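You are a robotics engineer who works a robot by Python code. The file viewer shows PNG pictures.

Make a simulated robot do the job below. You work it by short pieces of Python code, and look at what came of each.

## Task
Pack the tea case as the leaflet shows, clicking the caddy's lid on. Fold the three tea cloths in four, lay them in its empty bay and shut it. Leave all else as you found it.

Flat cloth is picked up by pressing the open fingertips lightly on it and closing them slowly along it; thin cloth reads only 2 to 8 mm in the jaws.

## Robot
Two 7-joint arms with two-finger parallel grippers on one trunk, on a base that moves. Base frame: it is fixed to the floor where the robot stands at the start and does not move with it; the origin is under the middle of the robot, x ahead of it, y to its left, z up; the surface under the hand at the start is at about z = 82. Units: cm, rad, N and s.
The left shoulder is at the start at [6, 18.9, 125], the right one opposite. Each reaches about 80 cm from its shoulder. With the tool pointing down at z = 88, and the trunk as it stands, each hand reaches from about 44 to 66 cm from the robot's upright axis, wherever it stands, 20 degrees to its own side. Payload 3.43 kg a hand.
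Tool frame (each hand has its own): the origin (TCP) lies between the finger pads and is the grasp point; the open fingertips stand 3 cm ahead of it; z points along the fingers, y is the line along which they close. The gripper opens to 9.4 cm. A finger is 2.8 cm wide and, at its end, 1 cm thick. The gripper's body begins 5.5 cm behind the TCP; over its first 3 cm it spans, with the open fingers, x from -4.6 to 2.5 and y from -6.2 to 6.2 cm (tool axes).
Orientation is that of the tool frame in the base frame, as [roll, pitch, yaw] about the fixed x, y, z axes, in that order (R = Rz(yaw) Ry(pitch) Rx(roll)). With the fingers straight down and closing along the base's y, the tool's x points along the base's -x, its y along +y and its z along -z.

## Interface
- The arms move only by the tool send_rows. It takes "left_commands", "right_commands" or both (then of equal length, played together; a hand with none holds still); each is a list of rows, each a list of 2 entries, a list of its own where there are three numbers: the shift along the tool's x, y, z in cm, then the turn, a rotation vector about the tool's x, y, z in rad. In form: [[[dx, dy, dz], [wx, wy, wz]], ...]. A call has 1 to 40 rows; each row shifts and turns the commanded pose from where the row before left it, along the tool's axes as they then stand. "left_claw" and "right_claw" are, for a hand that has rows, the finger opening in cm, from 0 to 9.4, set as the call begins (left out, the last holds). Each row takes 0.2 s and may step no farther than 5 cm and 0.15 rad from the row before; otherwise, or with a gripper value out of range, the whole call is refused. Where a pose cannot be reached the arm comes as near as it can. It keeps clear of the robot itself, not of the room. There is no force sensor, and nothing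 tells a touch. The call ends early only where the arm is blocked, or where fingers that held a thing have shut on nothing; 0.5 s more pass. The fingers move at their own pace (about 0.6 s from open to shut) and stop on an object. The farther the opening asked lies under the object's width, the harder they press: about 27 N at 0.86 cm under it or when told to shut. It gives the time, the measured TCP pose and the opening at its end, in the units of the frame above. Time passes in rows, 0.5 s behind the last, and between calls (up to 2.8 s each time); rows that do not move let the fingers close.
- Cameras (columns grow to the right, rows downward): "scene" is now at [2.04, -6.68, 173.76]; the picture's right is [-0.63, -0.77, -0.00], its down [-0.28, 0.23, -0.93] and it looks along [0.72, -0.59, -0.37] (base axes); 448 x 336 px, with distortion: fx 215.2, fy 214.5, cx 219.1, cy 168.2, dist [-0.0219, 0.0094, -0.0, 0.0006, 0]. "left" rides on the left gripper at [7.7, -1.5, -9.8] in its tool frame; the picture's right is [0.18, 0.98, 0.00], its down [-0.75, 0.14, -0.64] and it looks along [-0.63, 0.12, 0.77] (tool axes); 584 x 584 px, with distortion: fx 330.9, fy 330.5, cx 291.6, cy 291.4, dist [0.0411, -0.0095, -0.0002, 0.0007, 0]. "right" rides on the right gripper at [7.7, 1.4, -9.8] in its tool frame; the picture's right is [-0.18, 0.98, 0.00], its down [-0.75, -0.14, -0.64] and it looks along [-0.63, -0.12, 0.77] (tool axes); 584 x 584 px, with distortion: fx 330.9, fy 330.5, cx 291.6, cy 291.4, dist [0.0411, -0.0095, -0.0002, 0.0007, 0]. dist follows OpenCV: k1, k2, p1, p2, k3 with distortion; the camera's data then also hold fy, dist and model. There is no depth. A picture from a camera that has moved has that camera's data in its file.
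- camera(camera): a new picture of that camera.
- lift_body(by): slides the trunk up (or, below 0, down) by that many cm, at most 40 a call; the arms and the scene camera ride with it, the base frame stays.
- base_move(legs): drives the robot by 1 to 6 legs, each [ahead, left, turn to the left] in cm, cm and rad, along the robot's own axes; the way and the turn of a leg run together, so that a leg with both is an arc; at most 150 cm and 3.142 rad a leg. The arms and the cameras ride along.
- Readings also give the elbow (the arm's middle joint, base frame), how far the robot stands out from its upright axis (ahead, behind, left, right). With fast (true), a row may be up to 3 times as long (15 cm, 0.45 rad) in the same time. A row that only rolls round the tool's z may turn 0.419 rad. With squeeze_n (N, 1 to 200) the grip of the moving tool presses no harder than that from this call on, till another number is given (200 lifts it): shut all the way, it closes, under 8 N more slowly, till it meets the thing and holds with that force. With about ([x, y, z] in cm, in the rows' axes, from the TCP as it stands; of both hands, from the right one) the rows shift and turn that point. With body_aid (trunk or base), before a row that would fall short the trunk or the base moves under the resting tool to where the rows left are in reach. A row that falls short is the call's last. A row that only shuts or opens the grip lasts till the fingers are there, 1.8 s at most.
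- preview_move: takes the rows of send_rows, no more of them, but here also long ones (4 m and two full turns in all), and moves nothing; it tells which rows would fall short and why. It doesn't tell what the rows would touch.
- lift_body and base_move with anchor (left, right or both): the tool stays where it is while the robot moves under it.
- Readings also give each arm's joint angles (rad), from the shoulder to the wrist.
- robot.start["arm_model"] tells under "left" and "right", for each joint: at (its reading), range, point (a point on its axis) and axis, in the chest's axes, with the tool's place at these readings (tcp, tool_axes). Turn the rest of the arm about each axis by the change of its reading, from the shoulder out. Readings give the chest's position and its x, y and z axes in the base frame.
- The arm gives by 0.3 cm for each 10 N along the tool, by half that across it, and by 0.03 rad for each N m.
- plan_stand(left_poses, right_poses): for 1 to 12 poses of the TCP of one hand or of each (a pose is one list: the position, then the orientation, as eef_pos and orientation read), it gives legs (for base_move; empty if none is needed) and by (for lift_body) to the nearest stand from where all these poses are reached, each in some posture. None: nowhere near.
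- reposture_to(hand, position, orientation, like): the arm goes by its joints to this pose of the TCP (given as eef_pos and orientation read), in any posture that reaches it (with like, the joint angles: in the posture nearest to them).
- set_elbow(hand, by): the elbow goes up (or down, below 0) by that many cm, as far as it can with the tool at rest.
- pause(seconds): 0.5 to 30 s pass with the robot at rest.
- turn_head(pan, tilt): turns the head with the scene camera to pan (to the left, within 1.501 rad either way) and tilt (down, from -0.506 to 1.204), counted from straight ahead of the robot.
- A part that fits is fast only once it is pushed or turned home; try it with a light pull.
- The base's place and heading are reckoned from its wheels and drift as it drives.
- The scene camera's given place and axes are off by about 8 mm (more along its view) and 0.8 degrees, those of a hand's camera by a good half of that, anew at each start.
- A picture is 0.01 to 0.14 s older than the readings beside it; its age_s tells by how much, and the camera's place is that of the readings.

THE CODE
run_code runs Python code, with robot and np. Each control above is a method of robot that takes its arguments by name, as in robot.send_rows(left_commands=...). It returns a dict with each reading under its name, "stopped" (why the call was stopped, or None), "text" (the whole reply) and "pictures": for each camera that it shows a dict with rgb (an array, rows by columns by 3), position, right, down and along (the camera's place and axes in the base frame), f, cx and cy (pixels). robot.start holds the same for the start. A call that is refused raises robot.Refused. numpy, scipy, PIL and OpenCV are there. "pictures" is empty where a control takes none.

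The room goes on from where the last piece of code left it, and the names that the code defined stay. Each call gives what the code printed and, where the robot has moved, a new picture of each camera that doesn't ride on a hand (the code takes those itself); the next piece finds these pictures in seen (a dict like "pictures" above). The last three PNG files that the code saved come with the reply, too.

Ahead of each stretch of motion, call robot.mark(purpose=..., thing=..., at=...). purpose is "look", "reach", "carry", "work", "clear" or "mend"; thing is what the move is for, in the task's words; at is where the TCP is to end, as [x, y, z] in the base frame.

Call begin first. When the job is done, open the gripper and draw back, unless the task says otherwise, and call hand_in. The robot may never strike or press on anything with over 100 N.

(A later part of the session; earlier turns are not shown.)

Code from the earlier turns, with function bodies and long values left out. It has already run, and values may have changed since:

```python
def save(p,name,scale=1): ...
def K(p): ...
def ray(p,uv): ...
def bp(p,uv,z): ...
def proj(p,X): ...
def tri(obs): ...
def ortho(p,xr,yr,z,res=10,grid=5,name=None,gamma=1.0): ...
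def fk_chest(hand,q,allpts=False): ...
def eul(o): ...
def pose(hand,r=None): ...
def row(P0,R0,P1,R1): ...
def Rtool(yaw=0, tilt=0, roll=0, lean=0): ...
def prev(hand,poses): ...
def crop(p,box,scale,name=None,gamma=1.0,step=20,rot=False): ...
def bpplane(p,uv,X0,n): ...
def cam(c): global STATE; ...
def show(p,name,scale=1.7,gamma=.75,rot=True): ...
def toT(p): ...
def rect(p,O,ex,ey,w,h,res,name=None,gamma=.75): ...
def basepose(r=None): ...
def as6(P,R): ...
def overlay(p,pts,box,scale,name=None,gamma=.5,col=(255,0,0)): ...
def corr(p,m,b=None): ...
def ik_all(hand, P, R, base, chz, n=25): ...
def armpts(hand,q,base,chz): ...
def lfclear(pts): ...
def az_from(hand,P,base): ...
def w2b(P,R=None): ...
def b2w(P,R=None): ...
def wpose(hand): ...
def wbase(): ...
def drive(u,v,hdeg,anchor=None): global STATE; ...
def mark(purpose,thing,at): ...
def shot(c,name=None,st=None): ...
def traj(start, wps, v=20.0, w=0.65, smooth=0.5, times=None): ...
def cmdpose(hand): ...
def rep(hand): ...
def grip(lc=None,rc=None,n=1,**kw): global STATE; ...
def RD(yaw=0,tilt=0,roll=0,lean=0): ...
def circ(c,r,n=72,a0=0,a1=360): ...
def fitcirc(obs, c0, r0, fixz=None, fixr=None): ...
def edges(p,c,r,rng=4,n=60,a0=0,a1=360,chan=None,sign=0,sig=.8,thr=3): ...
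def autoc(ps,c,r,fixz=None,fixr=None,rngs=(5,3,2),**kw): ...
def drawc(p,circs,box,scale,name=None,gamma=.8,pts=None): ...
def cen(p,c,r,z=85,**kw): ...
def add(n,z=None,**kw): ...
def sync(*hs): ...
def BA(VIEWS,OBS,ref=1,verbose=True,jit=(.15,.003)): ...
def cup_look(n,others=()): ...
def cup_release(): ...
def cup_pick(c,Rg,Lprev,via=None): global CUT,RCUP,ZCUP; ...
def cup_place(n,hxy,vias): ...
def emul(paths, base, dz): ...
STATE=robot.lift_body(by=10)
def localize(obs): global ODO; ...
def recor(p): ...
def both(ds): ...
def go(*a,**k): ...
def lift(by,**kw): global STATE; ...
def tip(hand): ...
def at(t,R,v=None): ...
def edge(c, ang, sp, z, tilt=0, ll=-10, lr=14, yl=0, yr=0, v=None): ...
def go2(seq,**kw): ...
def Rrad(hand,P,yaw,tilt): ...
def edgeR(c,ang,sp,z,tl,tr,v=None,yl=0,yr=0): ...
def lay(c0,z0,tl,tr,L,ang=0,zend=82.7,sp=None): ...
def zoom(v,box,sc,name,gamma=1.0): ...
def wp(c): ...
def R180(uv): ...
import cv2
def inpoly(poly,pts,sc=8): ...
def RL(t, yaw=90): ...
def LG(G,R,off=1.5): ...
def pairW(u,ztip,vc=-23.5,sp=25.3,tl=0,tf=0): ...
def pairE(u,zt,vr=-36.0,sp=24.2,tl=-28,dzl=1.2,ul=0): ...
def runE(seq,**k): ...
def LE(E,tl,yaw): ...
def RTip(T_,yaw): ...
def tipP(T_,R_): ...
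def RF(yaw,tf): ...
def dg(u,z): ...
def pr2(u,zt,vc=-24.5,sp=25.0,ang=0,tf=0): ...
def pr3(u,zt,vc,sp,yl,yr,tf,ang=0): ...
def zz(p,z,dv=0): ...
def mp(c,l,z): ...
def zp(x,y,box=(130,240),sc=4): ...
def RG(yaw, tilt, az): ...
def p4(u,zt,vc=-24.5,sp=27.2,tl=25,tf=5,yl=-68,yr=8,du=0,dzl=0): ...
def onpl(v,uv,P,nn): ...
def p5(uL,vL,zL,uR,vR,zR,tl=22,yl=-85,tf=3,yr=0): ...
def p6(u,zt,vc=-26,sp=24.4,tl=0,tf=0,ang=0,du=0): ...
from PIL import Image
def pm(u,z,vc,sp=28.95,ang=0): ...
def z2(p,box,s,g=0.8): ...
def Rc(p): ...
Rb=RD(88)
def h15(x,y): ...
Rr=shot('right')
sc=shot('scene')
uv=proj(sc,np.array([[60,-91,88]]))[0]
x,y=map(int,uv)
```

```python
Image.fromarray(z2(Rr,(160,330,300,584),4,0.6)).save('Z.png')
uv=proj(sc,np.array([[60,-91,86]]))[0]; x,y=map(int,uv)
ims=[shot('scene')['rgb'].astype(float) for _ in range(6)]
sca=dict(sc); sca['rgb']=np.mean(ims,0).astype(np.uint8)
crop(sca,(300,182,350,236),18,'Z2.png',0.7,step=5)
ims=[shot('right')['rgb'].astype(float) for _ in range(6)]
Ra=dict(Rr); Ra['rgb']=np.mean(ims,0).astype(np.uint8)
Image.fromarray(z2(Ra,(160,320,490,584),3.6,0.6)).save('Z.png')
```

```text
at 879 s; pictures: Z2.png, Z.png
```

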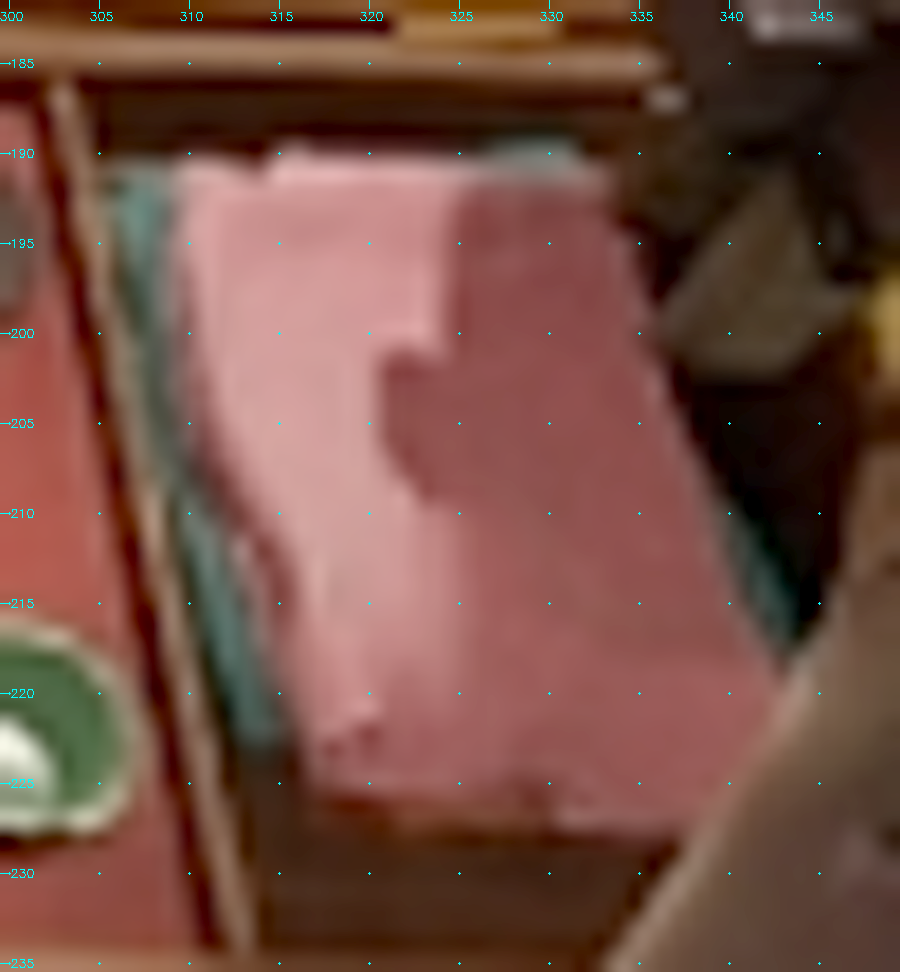

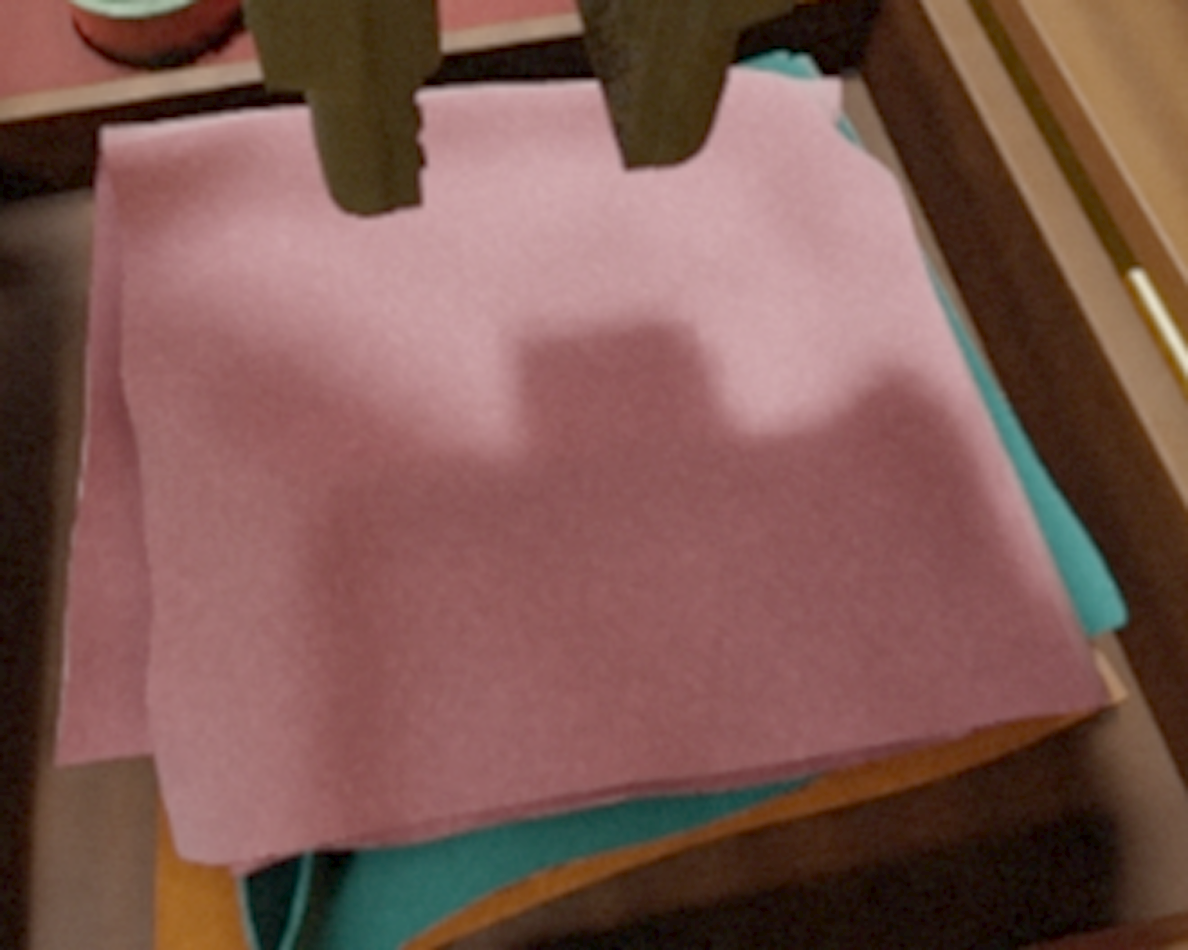

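```python
def zz(x,y): return R180((160+x/3.6,320+y/3.6))
for s in ((319.5,221.5),(317,223),(318,225)):
    print('near-left',tri([(Ra,zz(102,128)),(sc,s)]))
print('far-left',tri([(Ra,zz(840,78)),(sc,(309.3,190.5))]))
print('far-right',tri([(Ra,zz(1103,706)),(sc,(333.2,191))]))
for nm,uv in (('top NR',zz(180,858)),('2nd NR',zz(236,872)),('low NR',zz(56,765))):
    print(nm,[np.round(bp(Ra,uv,z),1) for z in (84.5,85.3,86)])
crop(sca,(232,118,382,250),7,'Z2.png',0.8,step=10)
print(STATE['text'][:1500])
```

```text
near-left (array([ 54.64566679, -84.87088288,  89.27895815]), [3.230527077417248, 0.5859565741066529])
near-left (array([ 54.4145309 , -84.19882357,  88.19532503]), [2.869228544957117, 0.5420259776568745])
near-left (array([ 54.01634647, -84.29981817,  87.99755278]), [8.759152000817936, 1.6614650880264048])
far-left (array([ 70.69058224, -85.51728265,  86.57061888]), [4.249784980852039, 0.7557930782349352])
far-right (array([ 71.21163836, -97.52418695,  84.49636225]), [1.6351879753012557, 0.223003998700515])
top NR [array([ 54.9, -96.2,  84.5]), array([ 55.1, -96.2,  85.3]), array([ 55.2, -96.3,  86. ])]
2nd NR [array([ 55.8, -96.6,  84.5]), array([ 56. , -96.6,  85.3]), array([ 56.1, -96.6,  86. ])]
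low NR [array([ 52.9, -94.4,  84.5]), array([ 53.1, -94.5,  85.3]), array([ 53.3, -94.6,  86. ])]
time: 879.4
left_eef_pos: [53.41, 0.73, 100.99]
left_orientation: [-3.138, 0.002, 2.063]
left_grip_width: 2.16
left_joint angles: [0.929, 1.112, -0.241, 1.799, 0.002, 0.475, -1.901]
left_elbow: [42.8, -10.5, 144.09]
right_eef_pos: [50.89, -98.19, 101.07]
right_orientation: [-3.14, -0.002, -1.716]
right_grip_width: 2.16
right_joint angles: [0.641, 0.74, 0.473, 1.422, 0.002, 0.504, -2.178]
right_elbow: [38.8, -87.19, 143.6]
right joints allow a turn about the tool's z of: [5.061, -0.698]
trunk travel left (down, up): [-86.7, 12.3]
robot x, y, heading: [14.94, -49.41, -0.109]
stands out: [46.0, 24.0, 62.0, 55.0]
chest position: [15.5, -49.46, 129.47]
chest axes: [[0.9942, -0.1075, -0.0015], [0.1075, 0.9942, -0.0004], [0.0015, 0.0002, 1.0]]
head pan, tilt: [0.002, 0.949]
at 879 s; pictures: Z2.png
```

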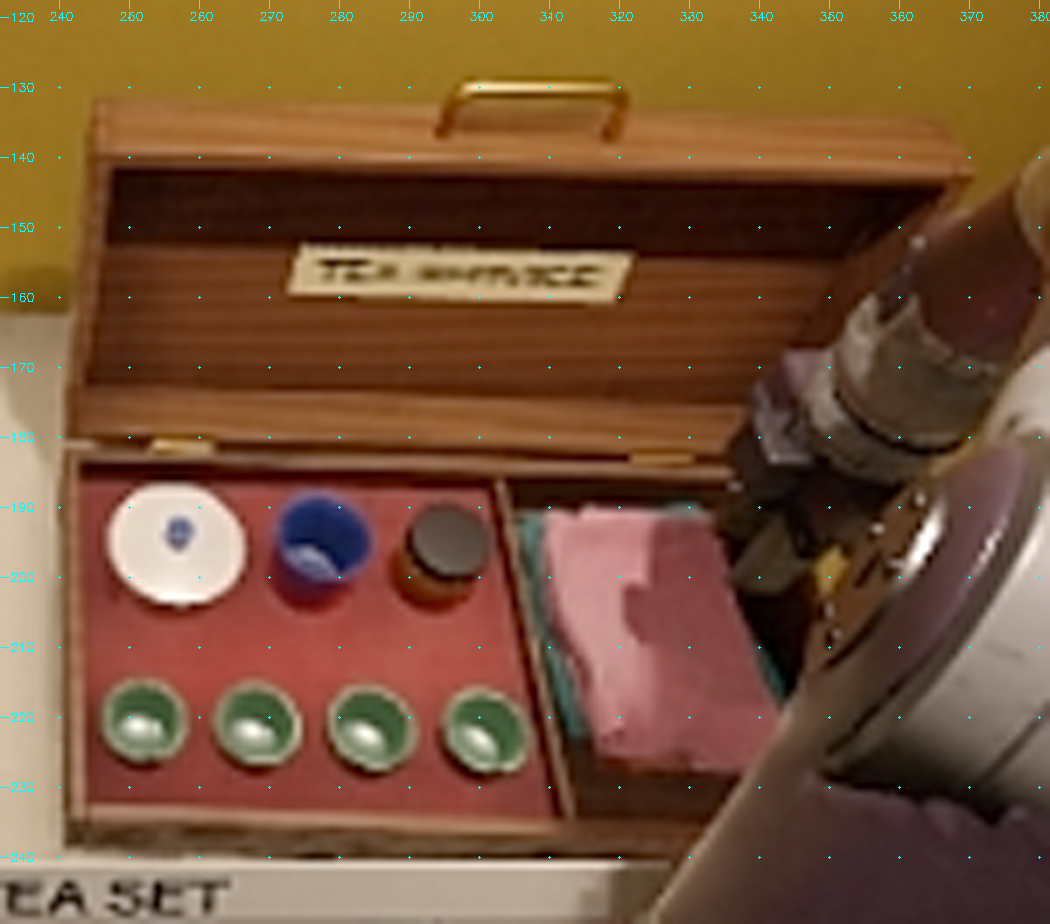

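```python
mark('work','pink tea cloth',(58.6,-85.7,89.3))
go(right=[((59.2,-86.3,95),Rb,12),((58.6,-85.7,92.2),Rb,8),((58.6,-85.7,89.3),Rb,4)],rc=5.0,hold=1)
R0=shot('right')
mark('clear','pink tea cloth',(59.5,-88.5,99))
go(right=[((58.6,-85.7,92.5),Rb,6),((59.5,-88.5,99),Rb,12)])
Rr=shot('right'); sc=shot('scene')
Image.fromarray(np.hstack([z2(R0,(60,250,520,584),1.4,0.65),z2(Rr,(60,250,520,584),1.4,0.65)])).save('G.png')
ims=[shot('scene')['rgb'].astype(float) for _ in range(4)]
sca=dict(sc); sca['rgb']=np.mean(ims,0).astype(np.uint8)
crop(sca,(300,182,350,236),18,'Z2.png',0.7,step=5)
ortho(Rr,(47,76),(-103,-80),86,res=30,grid=2,name='O0.png',gamma=0.7)
```

```text
right at [ 58.54 -85.43  89.35] err [-0.06  0.27  0.05] rot [-0.1  0.  -0. ] grip 4.95 q [ 0.57  0.94  0.61  1.39  0.    0.2  -2.11] elb [ 51. -81. 136.] chest z 129.47 t 882.2
right at [ 59.43 -88.32  99.07] err [-0.07  0.18  0.07] rot [-0.1  0.  -0. ] grip 4.95 q [ 0.62  0.7   0.55  1.5   0.    0.39 -2.15] elb [ 48. -80. 143.] chest z 129.47 t 884.3
at 884 s; pictures: scene, G.png, Z2.png, O0.png
```

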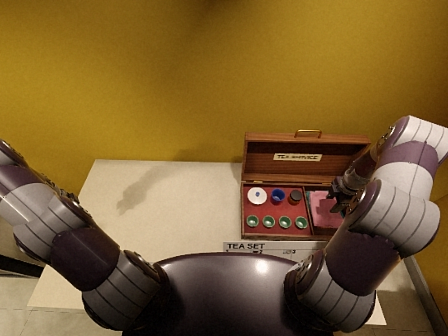

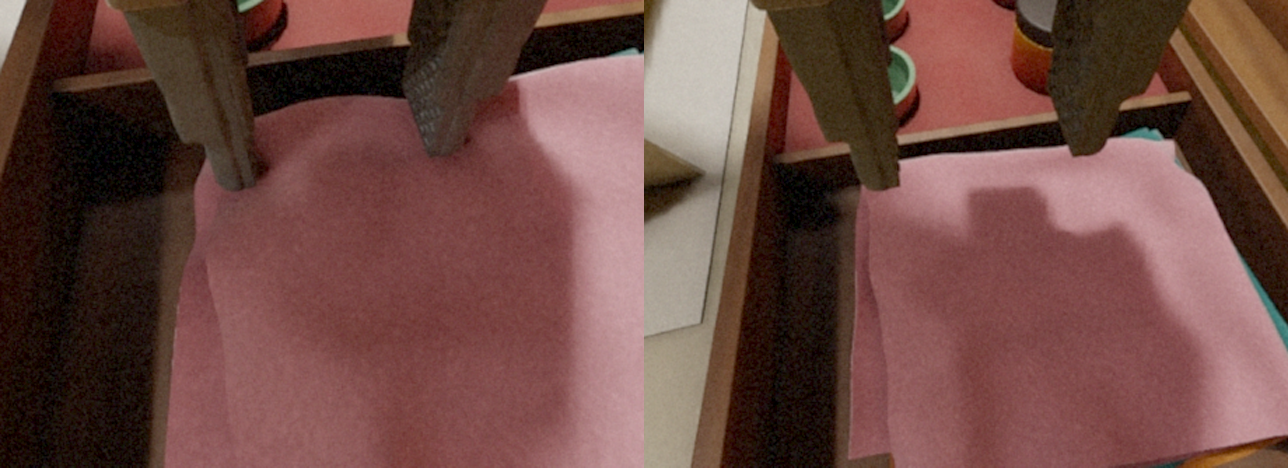

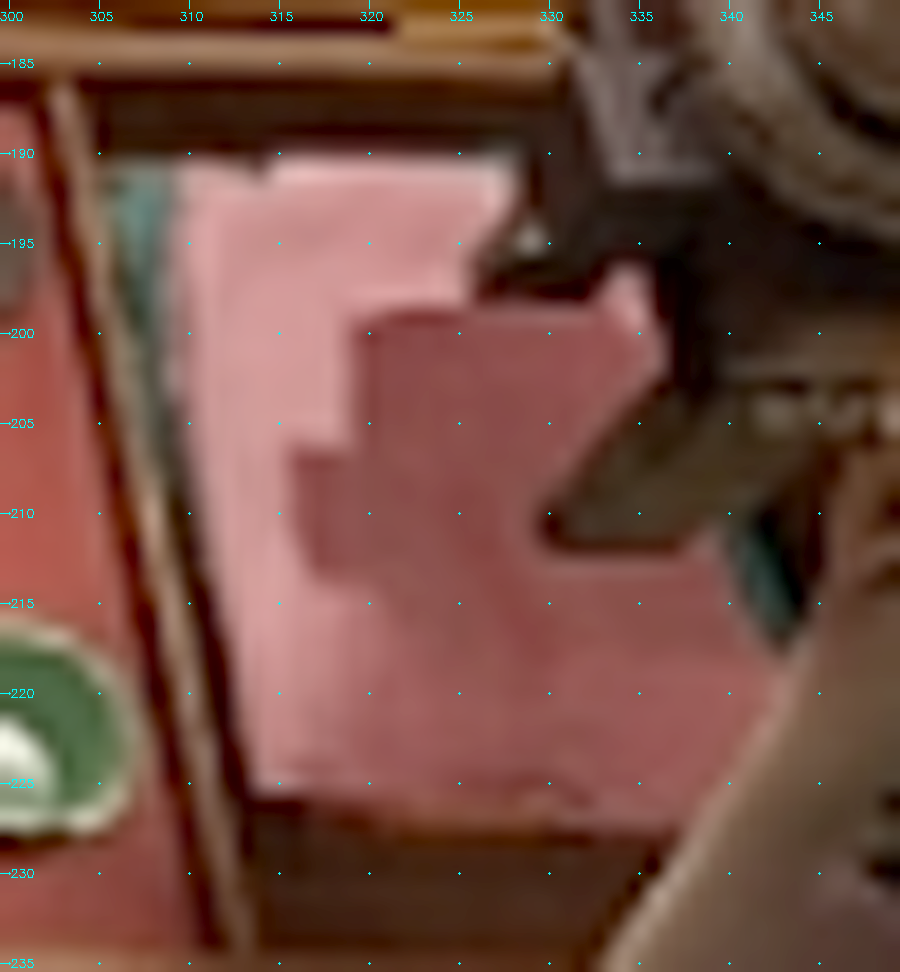

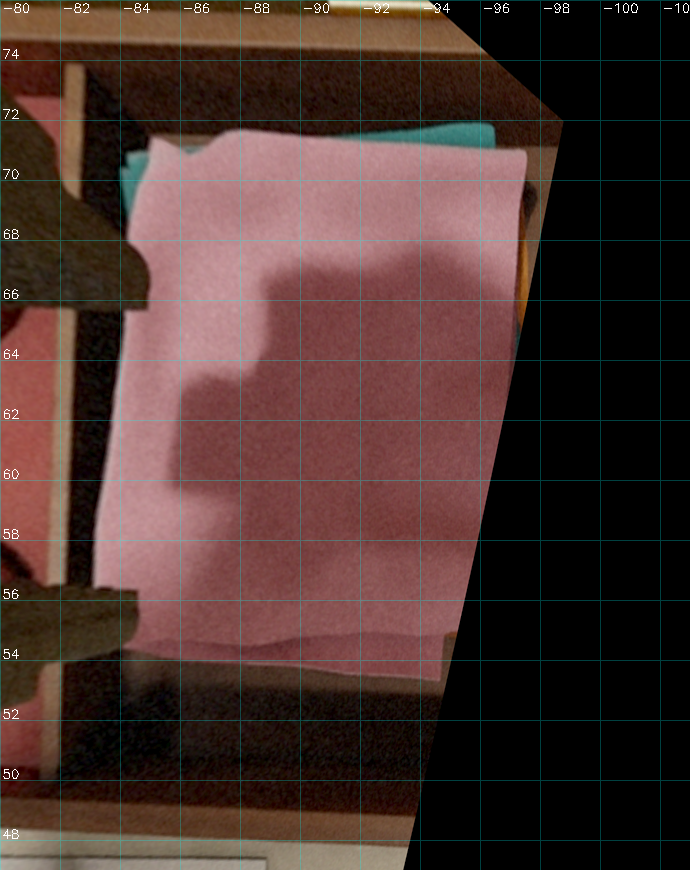

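```python
print('strut tip',bp(Ra,h15(137,546),82.4),'base corner',bp(Ra,h15(134,686),82.4))
print('strut edge pt', [np.round(bpplane(Ra,h15(0,458),np.array([0,v_,0.]),np.array([0,1,0.])),1) for v_ in (bp(Ra,h15(137,546),82.4)[1],)])
for nm,uv,v_ in (('rim front left',(245,140.3),-54.5),('lid back left',(245.5,132),-54.5),('hinge left',(241.5,181),-54.5),('rim front right',(369.5,142.5),-101.4),('lid back right',(365,135.3),-101.4)):
    print(nm,np.round(bpplane(sca,uv,np.array([0,v_,0.]),np.array([0,1,0.])),1))
for nm,uv in (('barL',(298,130.3)),('barR',(320.5,130.8)),('postL',(294.7,137)),('postR',(318.8,137.4))):
    print(nm,[np.round(bp(sca,uv,z),1) for z in (112.3,115,116)])
show(Rr,'R.png',1.5,0.75)
```

```text
strut tip [ 44.53925881 -79.47518709  82.4       ] base corner [ 45.7689074 -87.8715672  82.4      ]
strut edge pt [array([ 42.8, -79.5,  91.9])]
rim front left [ 78.4 -54.5 111.8]
lid back left [ 79.7 -54.5 115. ]
hinge left [ 73.9 -54.5  89.4]
rim front right [  76.7 -101.4  112. ]
lid back right [  80.7 -101.4  111.7]
barL [array([ 83.1, -75.6, 112.3]), array([ 80.4, -74.3, 115. ]), array([ 79.4, -73.8, 116. ])]
barR [array([ 82.7, -84.4, 112.3]), array([ 80.1, -82.6, 115. ]), array([ 79.1, -82. , 116. ])]
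postL [array([ 79.5, -73.6, 112.3]), array([ 77. , -72.3, 115. ]), array([ 76. , -71.9, 116. ])]
postR [array([ 79.2, -82.8, 112.3]), array([ 76.7, -81.1, 115. ]), array([ 75.8, -80.5, 116. ])]
at 884 s; pictures: R.png
```

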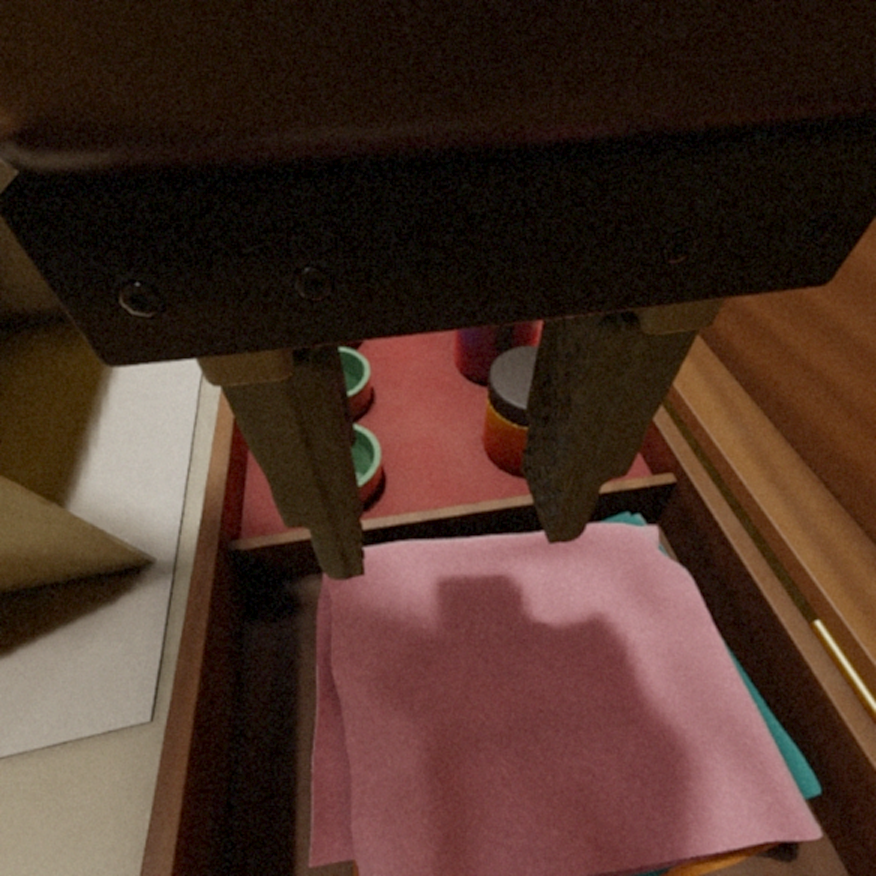

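```python
Vo=dict(Rr); Vo['position']=np.array(Rr['position'])+np.array([50.18,-91.22,106.5])-np.array([59.43,-88.32,99.07])
ey=np.array([0,1,0.])
print('base rear corner',bp(Vo,h15(360,662),82.4),'base front corner',bp(Vo,h15(35,738),82.4))
print('strut tip',bp(Vo,h15(334,548),82.4),'strut front',bp(Vo,h15(78,600),82.4))
for uv in ((334,548),(230,450),(140,365),(108,370),(78,600)): print('strut',uv,np.round(bpplane(Vo,h15(*uv),np.array([0,-79.5,0.]),ey),1))
for uv in ((35,738),(30,520),(35,350),(50,345),(65,310),(78,560),(108,370)): print('board',uv,np.round(bpplane(Vo,h15(*uv),np.array([0,-87.9,0.]),ey),1))
crop(sca,(210,225,380,290),7,'Z2.png',0.8,step=10)
```

```text
base rear corner [ 45.52138525 -88.09018558  82.4       ] base front corner [ 26.84632274 -88.01124151  82.4       ]
strut tip [ 44.51210773 -79.72036756  82.4       ] strut front [ 27.20209214 -79.80310955  82.4       ]
strut (334, 548) [ 44.5 -79.5  82. ]
strut (230, 450) [ 40.9 -79.5  94.9]
strut (140, 365) [ 39.2 -79.5 101.3]
strut (108, 370) [ 37.9 -79.5 101.3]
strut (78, 600) [ 26.9 -79.5  81.8]
board (35, 738) [ 26.6 -87.9  82. ]
board (30, 520) [ 37.9 -87.9 102.6]
board (35, 350) [ 41.5 -87.9 108.7]
board (50, 345) [ 41.8 -87.9 108.8]
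board (65, 310) [ 42.6 -87.9 109.6]
board (78, 560) [ 37.9 -87.9  99.9]
board (108, 370) [ 42.6 -87.9 107.9]
at 884 s; pictures: Z2.png
```

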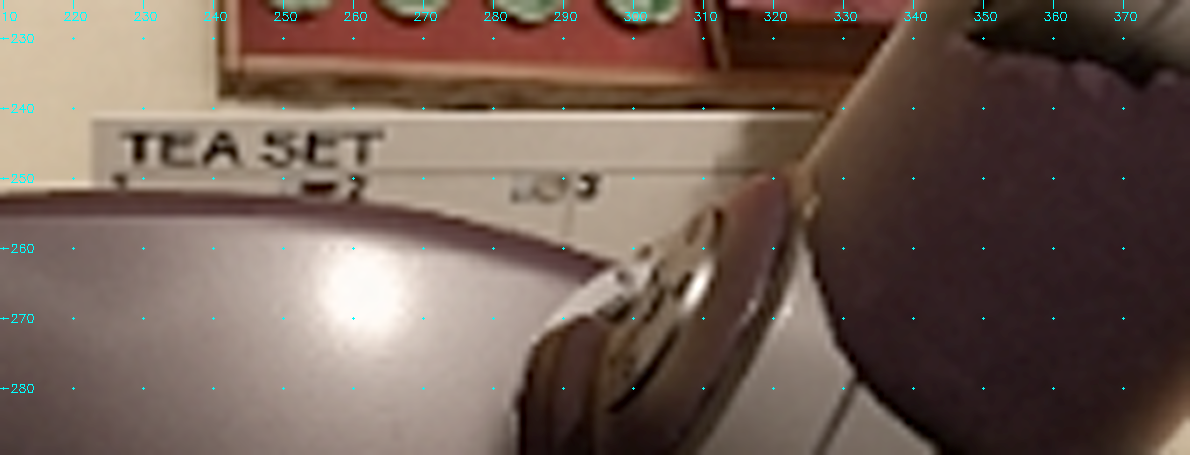

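```python
def Rlid(t): return RG(90,t,0) if t>=0 else RG(90,-t,180)
def arc(Hh,r,a0,a1,t0,t1,vv,d=1.3,n=12):
    out=[]
    for s in np.linspace(0,1,n+1):
        a=np.radians(a0+(a1-a0)*s); t=t0+(t1-t0)*s
        bar=np.array([Hh[0]-r*np.cos(a),vv,Hh[1]+r*np.sin(a)])
        R_=Rlid(t); out.append((bar-d*R_[:,2],R_))
    return out
for t0 in (25,15,8):
    A=arc((74.5,87.7),27.9,102,5.2,t0,-8,-77)
    pre_=[((62,-86,112),Rlid(3)),((70,-81,122),Rlid(t0*0.8)),(A[0][0]-5*A[0][1][:,2],A[0][1])]
    print(t0); go(right=pre_+A,dry=True)
```

```text
25
PREVIEW 25 rows: every row is in reach
15
PREVIEW 25 rows: every row is in reach
8
PREVIEW 26 rows: every row is in reach
at 884 s; pictures: scene
```

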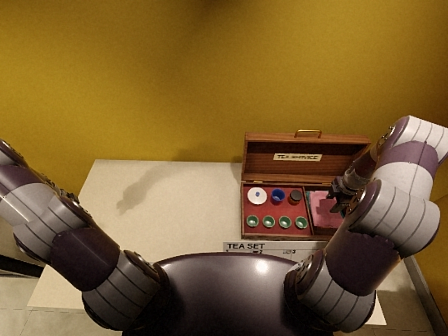

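```python
mark('reach','tea case lid',(77.5,-78,121.5))
go(right=[((62,-86,111),Rlid(2)),((68.5,-82,120.5),Rlid(7)),((77.0,-78.5,122),Rlid(10))],rc=3.0,v=18)
H1=shot('right'); sc=shot('scene')
show(H1,'R.png',1.8,0.8)
crop(sc,(232,80,402,250),6,'Z2.png',0.8,step=10)
```

```text
right at [ 76.91 -78.35 121.98] err [-0.09  0.15 -0.02] rot [-0.1  0.1  0.2] grip 2.97 q [ 0.28  0.58  0.21  1.24  0.06  0.94 -1.88] elb [ 48. -71. 151.] chest z 129.47 t 887.9
at 888 s; pictures: scene, R.png, Z2.png
```

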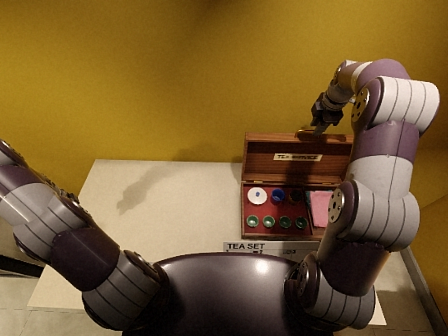

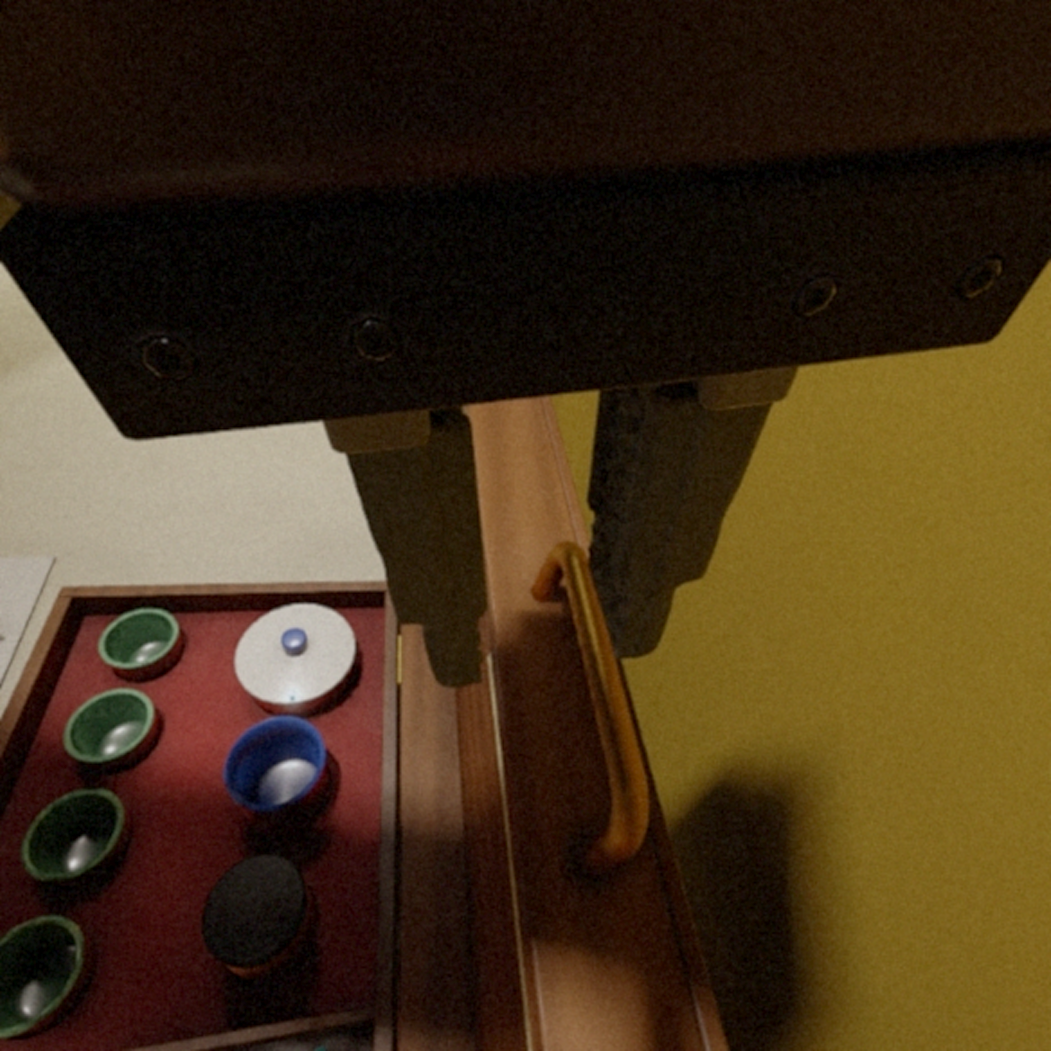

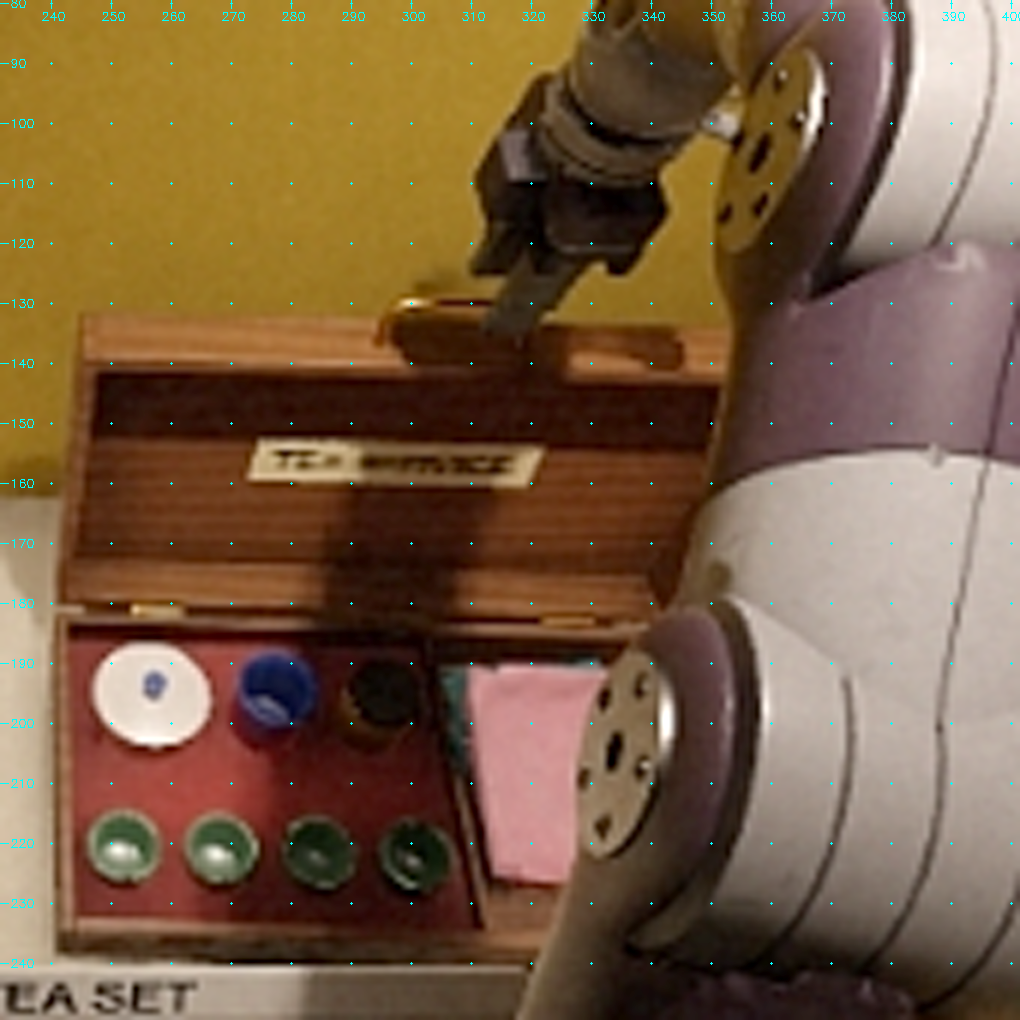

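```python
def h18(x,y): return R180((x/1.8,y/1.8))
print('postL',tri([(H1,h18(541,592)),(sca,(294.7,137))]))
print('postR',tri([(H1,h18(598,866)),(sca,(318.8,137.4))]))
def line2(v1,a1,b1,v2,a2,b2,vs):
    def pl(v,a,b):
        o=np.array(v['position']); n=np.cross(bp(v,a,80)-o,bp(v,b,80)-o); n/=np.linalg.norm(n); return n,n@o
    n1,d1=pl(v1,a1,b1); n2,d2=pl(v2,a2,b2)
    return [np.round(np.linalg.solve(np.array([n1,n2,[0,1,0]]),[d1,d2,v_]),2) for v_ in vs]
print('bar',line2(H1,h18(575,570),h18(631,780),sca,(300,130.3),(318,130.7),(-75,-81)))
print('rim',line2(H1,h18(490,655),h18(531,1040),sca,(246,140.1),(368,142.5),(-75,-81)))
print('back',line2(H1,h18(551,398),h18(727,1045),sca,(246,132),(364,135.3),(-75,-81)))
print('hinge',tri([(H1,h18(400,658)),(sca,(257.7,181.2))]))
print('case FL',tri([(H1,h18(60,588)),(sca,(240.8,234.5))]))
for z in (87.7,): print('FL',bp(H1,h18(60,588),z),'hinge',bp(H1,h18(400,658),z),'BL',bp(H1,h18(396,582),z), 'back wall outer',bp(H1,h18(393,1040),z))
Image.fromarray(z2(H1,(260,280,400,520),4.5,0.65)).save('Z.png')
```

```text
postL (array([ 79.55941851, -73.36863058, 112.65369931]), [4.632771981242646, 0.8381967042168015])
postR (array([ 79.51738517, -82.62980083, 112.32028628]), [6.394887393655649, 0.8225299045390461])
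bar [array([ 80.56, -75.  , 114.83]), array([ 80.57, -81.  , 114.58])]
rim [array([ 77.65, -75.  , 111.99]), array([ 77.4 , -81.  , 112.02])]
back [array([ 83.33, -75.  , 110.35]), array([ 83.17, -81.  , 110.22])]
hinge (array([ 75.09489891, -62.09299514,  87.55115214]), [1.9000852210207109, 0.5706614057261085])
case FL (array([ 49.95615193, -53.08365166,  87.06358648]), [0.6872024541692715, 0.19603774964861068])
FL [ 50.24989097 -53.61982401  87.7       ] hinge [ 75.28276063 -61.97709239  87.7       ] BL [ 75.23204694 -54.60005445  87.7       ] back wall outer [ 74.12623401 -84.62221598  87.7       ]
at 888 s; pictures: Z.png
```

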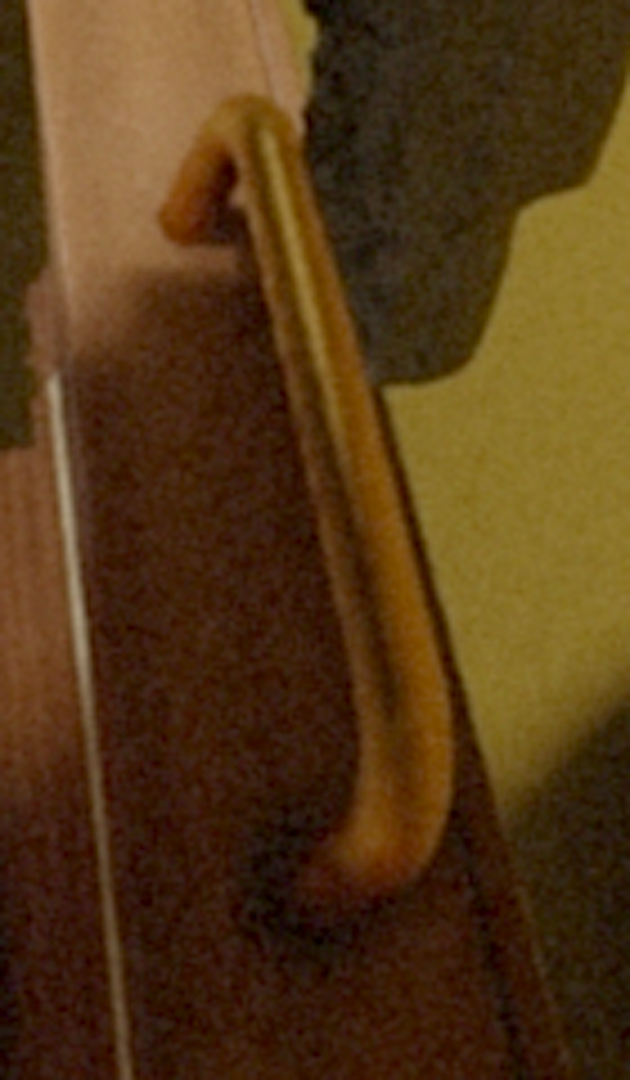

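```python
def Rlid(t): return RG(88,t,-2) if t>=0 else RG(88,-t,178)
bar0=np.array([80.5,-78.1,114.8]); R10=Rlid(10)
mark('reach','tea case lid',bar0-1.3*R10[:,2])
go(right=[(bar0-4.6*R10[:,2],R10)],v=8)
H2=shot('right')
Image.fromarray(np.hstack([z2(H1,(240,250,420,584),3,0.65),z2(H2,(220,250,400,584),3,0.65)])).save('Z.png')
```

```text
right at [ 79.61 -77.87 119.39] err [-0.09  0.2   0.06] rot [-0.2  0.2  0.2] grip 2.97 q [ 0.26  0.71  0.19  1.13  0.04  0.94 -1.82] elb [ 51. -71. 149.] chest z 129.47 t 889.3
at 889 s; pictures: scene, Z.png
```

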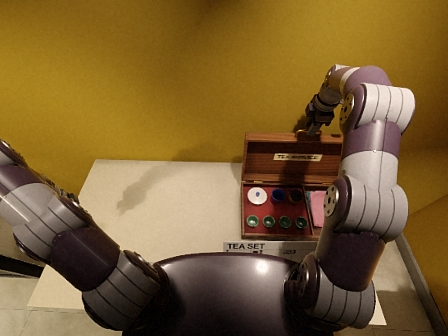

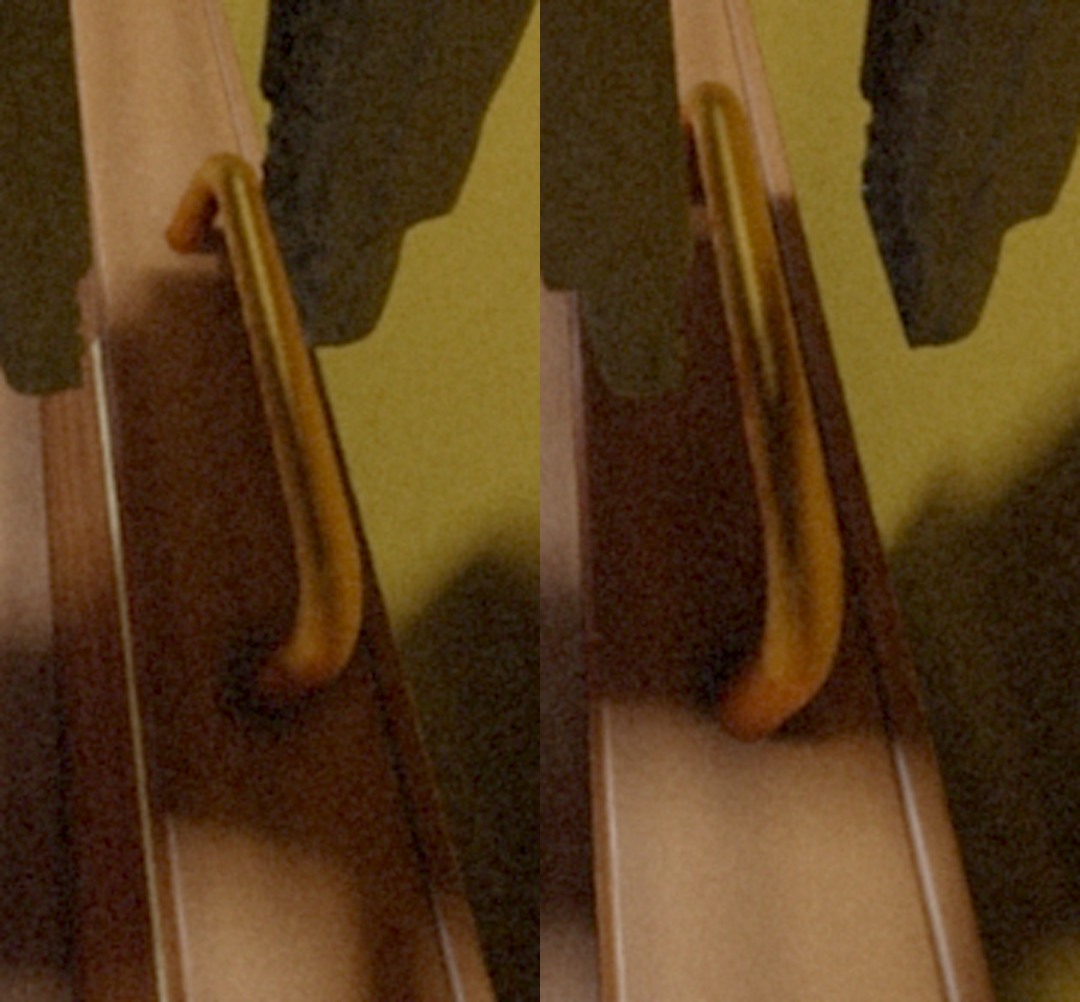

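```python
a1=lambda x,y:R180((240+(x+.5)/3-.5,250+(y+.5)/3-.5)); a2=lambda x,y:R180((220+(x-540+.5)/3-.5,250+(y+.5)/3-.5))
print('bar',line2(H1,a1(251,240),a1(322,520),H2,a2(733,180),a2(797,500),(-75,-78,-81)))
print('rim',line2(H1,a1(97,345),a1(160,990),H2,a2(583,680),a2(602,990),(-78,-81,-85)))
print('rim inner line',line2(H1,a1(170,830),a1(185,990),H2,a2(605,710),a2(621,990),(-81,-85)))
print('back',line2(H1,a1(362,545),a1(492,990),H2,a2(887,560),a2(990,990),(-78,-81,-85)))
print('postR',tri([(H1,a1(281,688)),(H2,a2(748,715))]))
```

```text
bar [array([ 80.08, -75.  , 116.09]), array([ 79.92, -78.  , 116.29]), array([ 79.76, -81.  , 116.49])]
rim [array([ 77.26, -78.  , 113.32]), array([ 77.22, -81.  , 112.7 ]), array([ 77.18, -85.  , 111.86])]
rim inner line [array([ 77.42, -81.  , 114.06]), array([ 77.32, -85.  , 113.15])]
back [array([ 83.19, -78.  , 109.89]), array([ 82.62, -81.  , 111.14]), array([ 81.86, -85.  , 112.81])]
postR (array([ 78.95026726, -82.82643324, 115.16592201]), [0.14601762734713078, 0.14777374563042087])
at 889 s; pictures: none, as the robot has not moved
```

```python
def avg(cam,n=8):
    vs=[shot(cam) for _ in range(n)]; q=dict(vs[-1]); q['rgb']=np.mean([x['rgb'].astype(float) for x in vs],0).astype(np.uint8); return q
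S2=avg('scene'); H2=avg('right')
P_,R_=wpose('right')
box=(288,112,340,150); s_=22
im=crop(S2,box,s_,None,0.8,step=5)
for sy in (-1,1):
  for x in (-1.2,1.2):
    for y in (1.5,2.5):
        X=P_+R_@np.array([x,sy*y,3.0]); u,v=proj(S2,X)[0]
        cv2.circle(im,(int((u-box[0]+.5)*s_),int((v-box[1]+.5)*s_)),4,(255,0,0) if X[0]<P_[0] else (0,0,255),-1)
for z,u_ in ((114.8,80.5),(115.5,80.2),(116.3,79.9)):
    u,v=proj(S2,[u_,-75,z])[0]; cv2.circle(im,(int((u-box[0]+.5)*s_),int((v-box[1]+.5)*s_)),4,(0,255,0),-1); print(z,u,v)
Image.fromarray(im).save('Z2.png')
Image.fromarray(z2(H2,(200,250,400,584),3.5,0.6)).save('Z.png')
```

```text
114.8 299.85926746492123 130.5166501919029
115.5 300.57985055233945 129.75254801295662
116.3 301.3944027380792 128.7793840974232
at 889 s; pictures: Z2.png, Z.png
```

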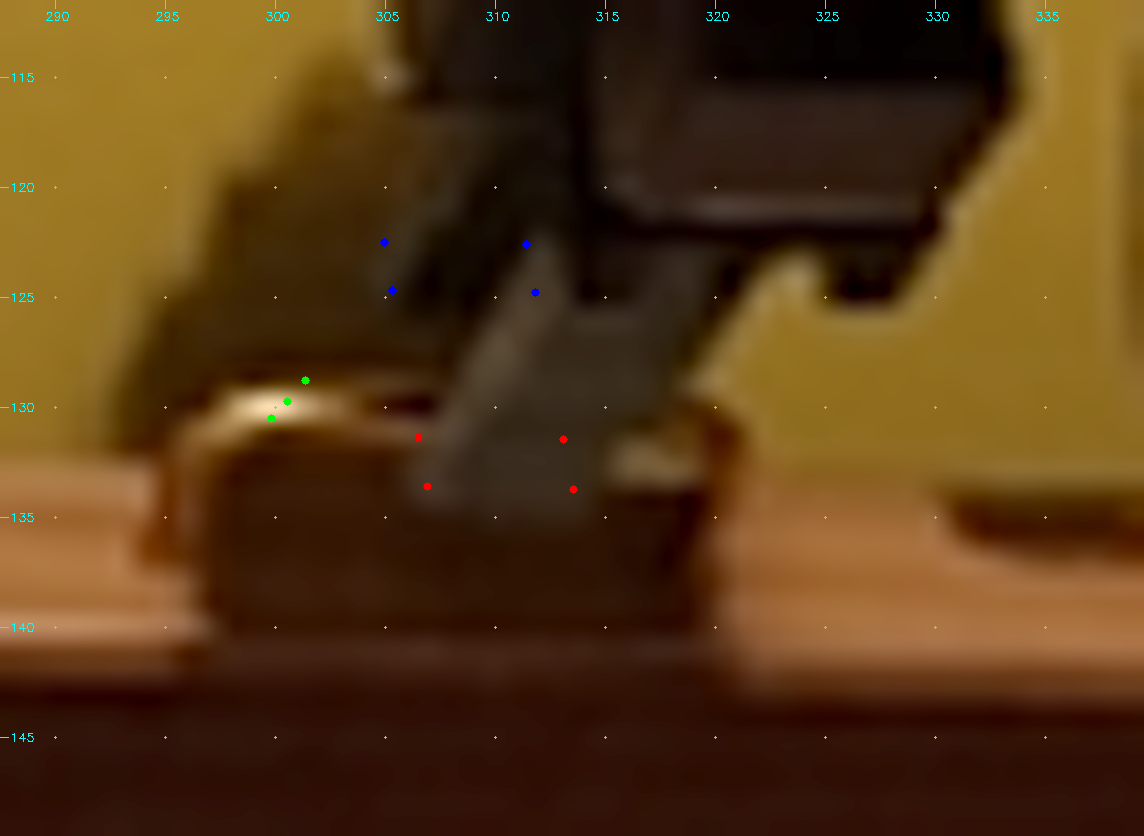

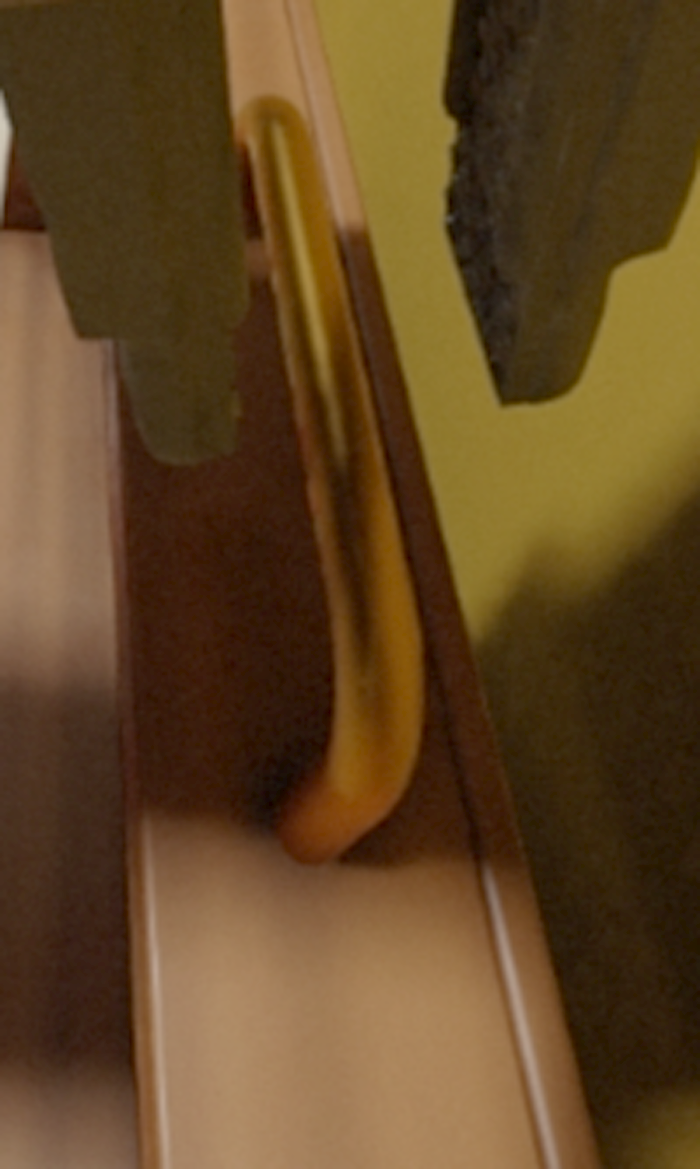

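```python
bar0=np.array([79.95,-77.3,116.1])
go(right=[(bar0-1.3*R10[:,2],R10)],v=5)
grip(None,0,squeeze_n=15)
H3=shot('right'); sc=shot('scene')
Image.fromarray(z2(H3,(200,250,420,584),3,0.6)).save('Z.png')
crop(sc,(232,80,402,250),5,'Z2.png',0.8,step=10)
```

```text
right at [ 79.69 -77.09 117.37] err [-0.04  0.2  -0.01] rot [-0.2  0.2  0.3] grip 2.97 q [ 0.24  0.72  0.22  1.14  0.04  0.89 -1.8 ] elb [ 51. -71. 148.] chest z 129.47 t 890.5
right at [ 79.61 -77.1  117.44] err [-0.12  0.2   0.06] rot [ 0.1  0.1 -0.4] grip 0.88 q [ 0.24  0.72  0.22  1.15  0.05  0.89 -1.79] elb [ 51. -71. 148.] chest z 129.47 t 891.9
at 892 s; pictures: scene, Z.png, Z2.png
```

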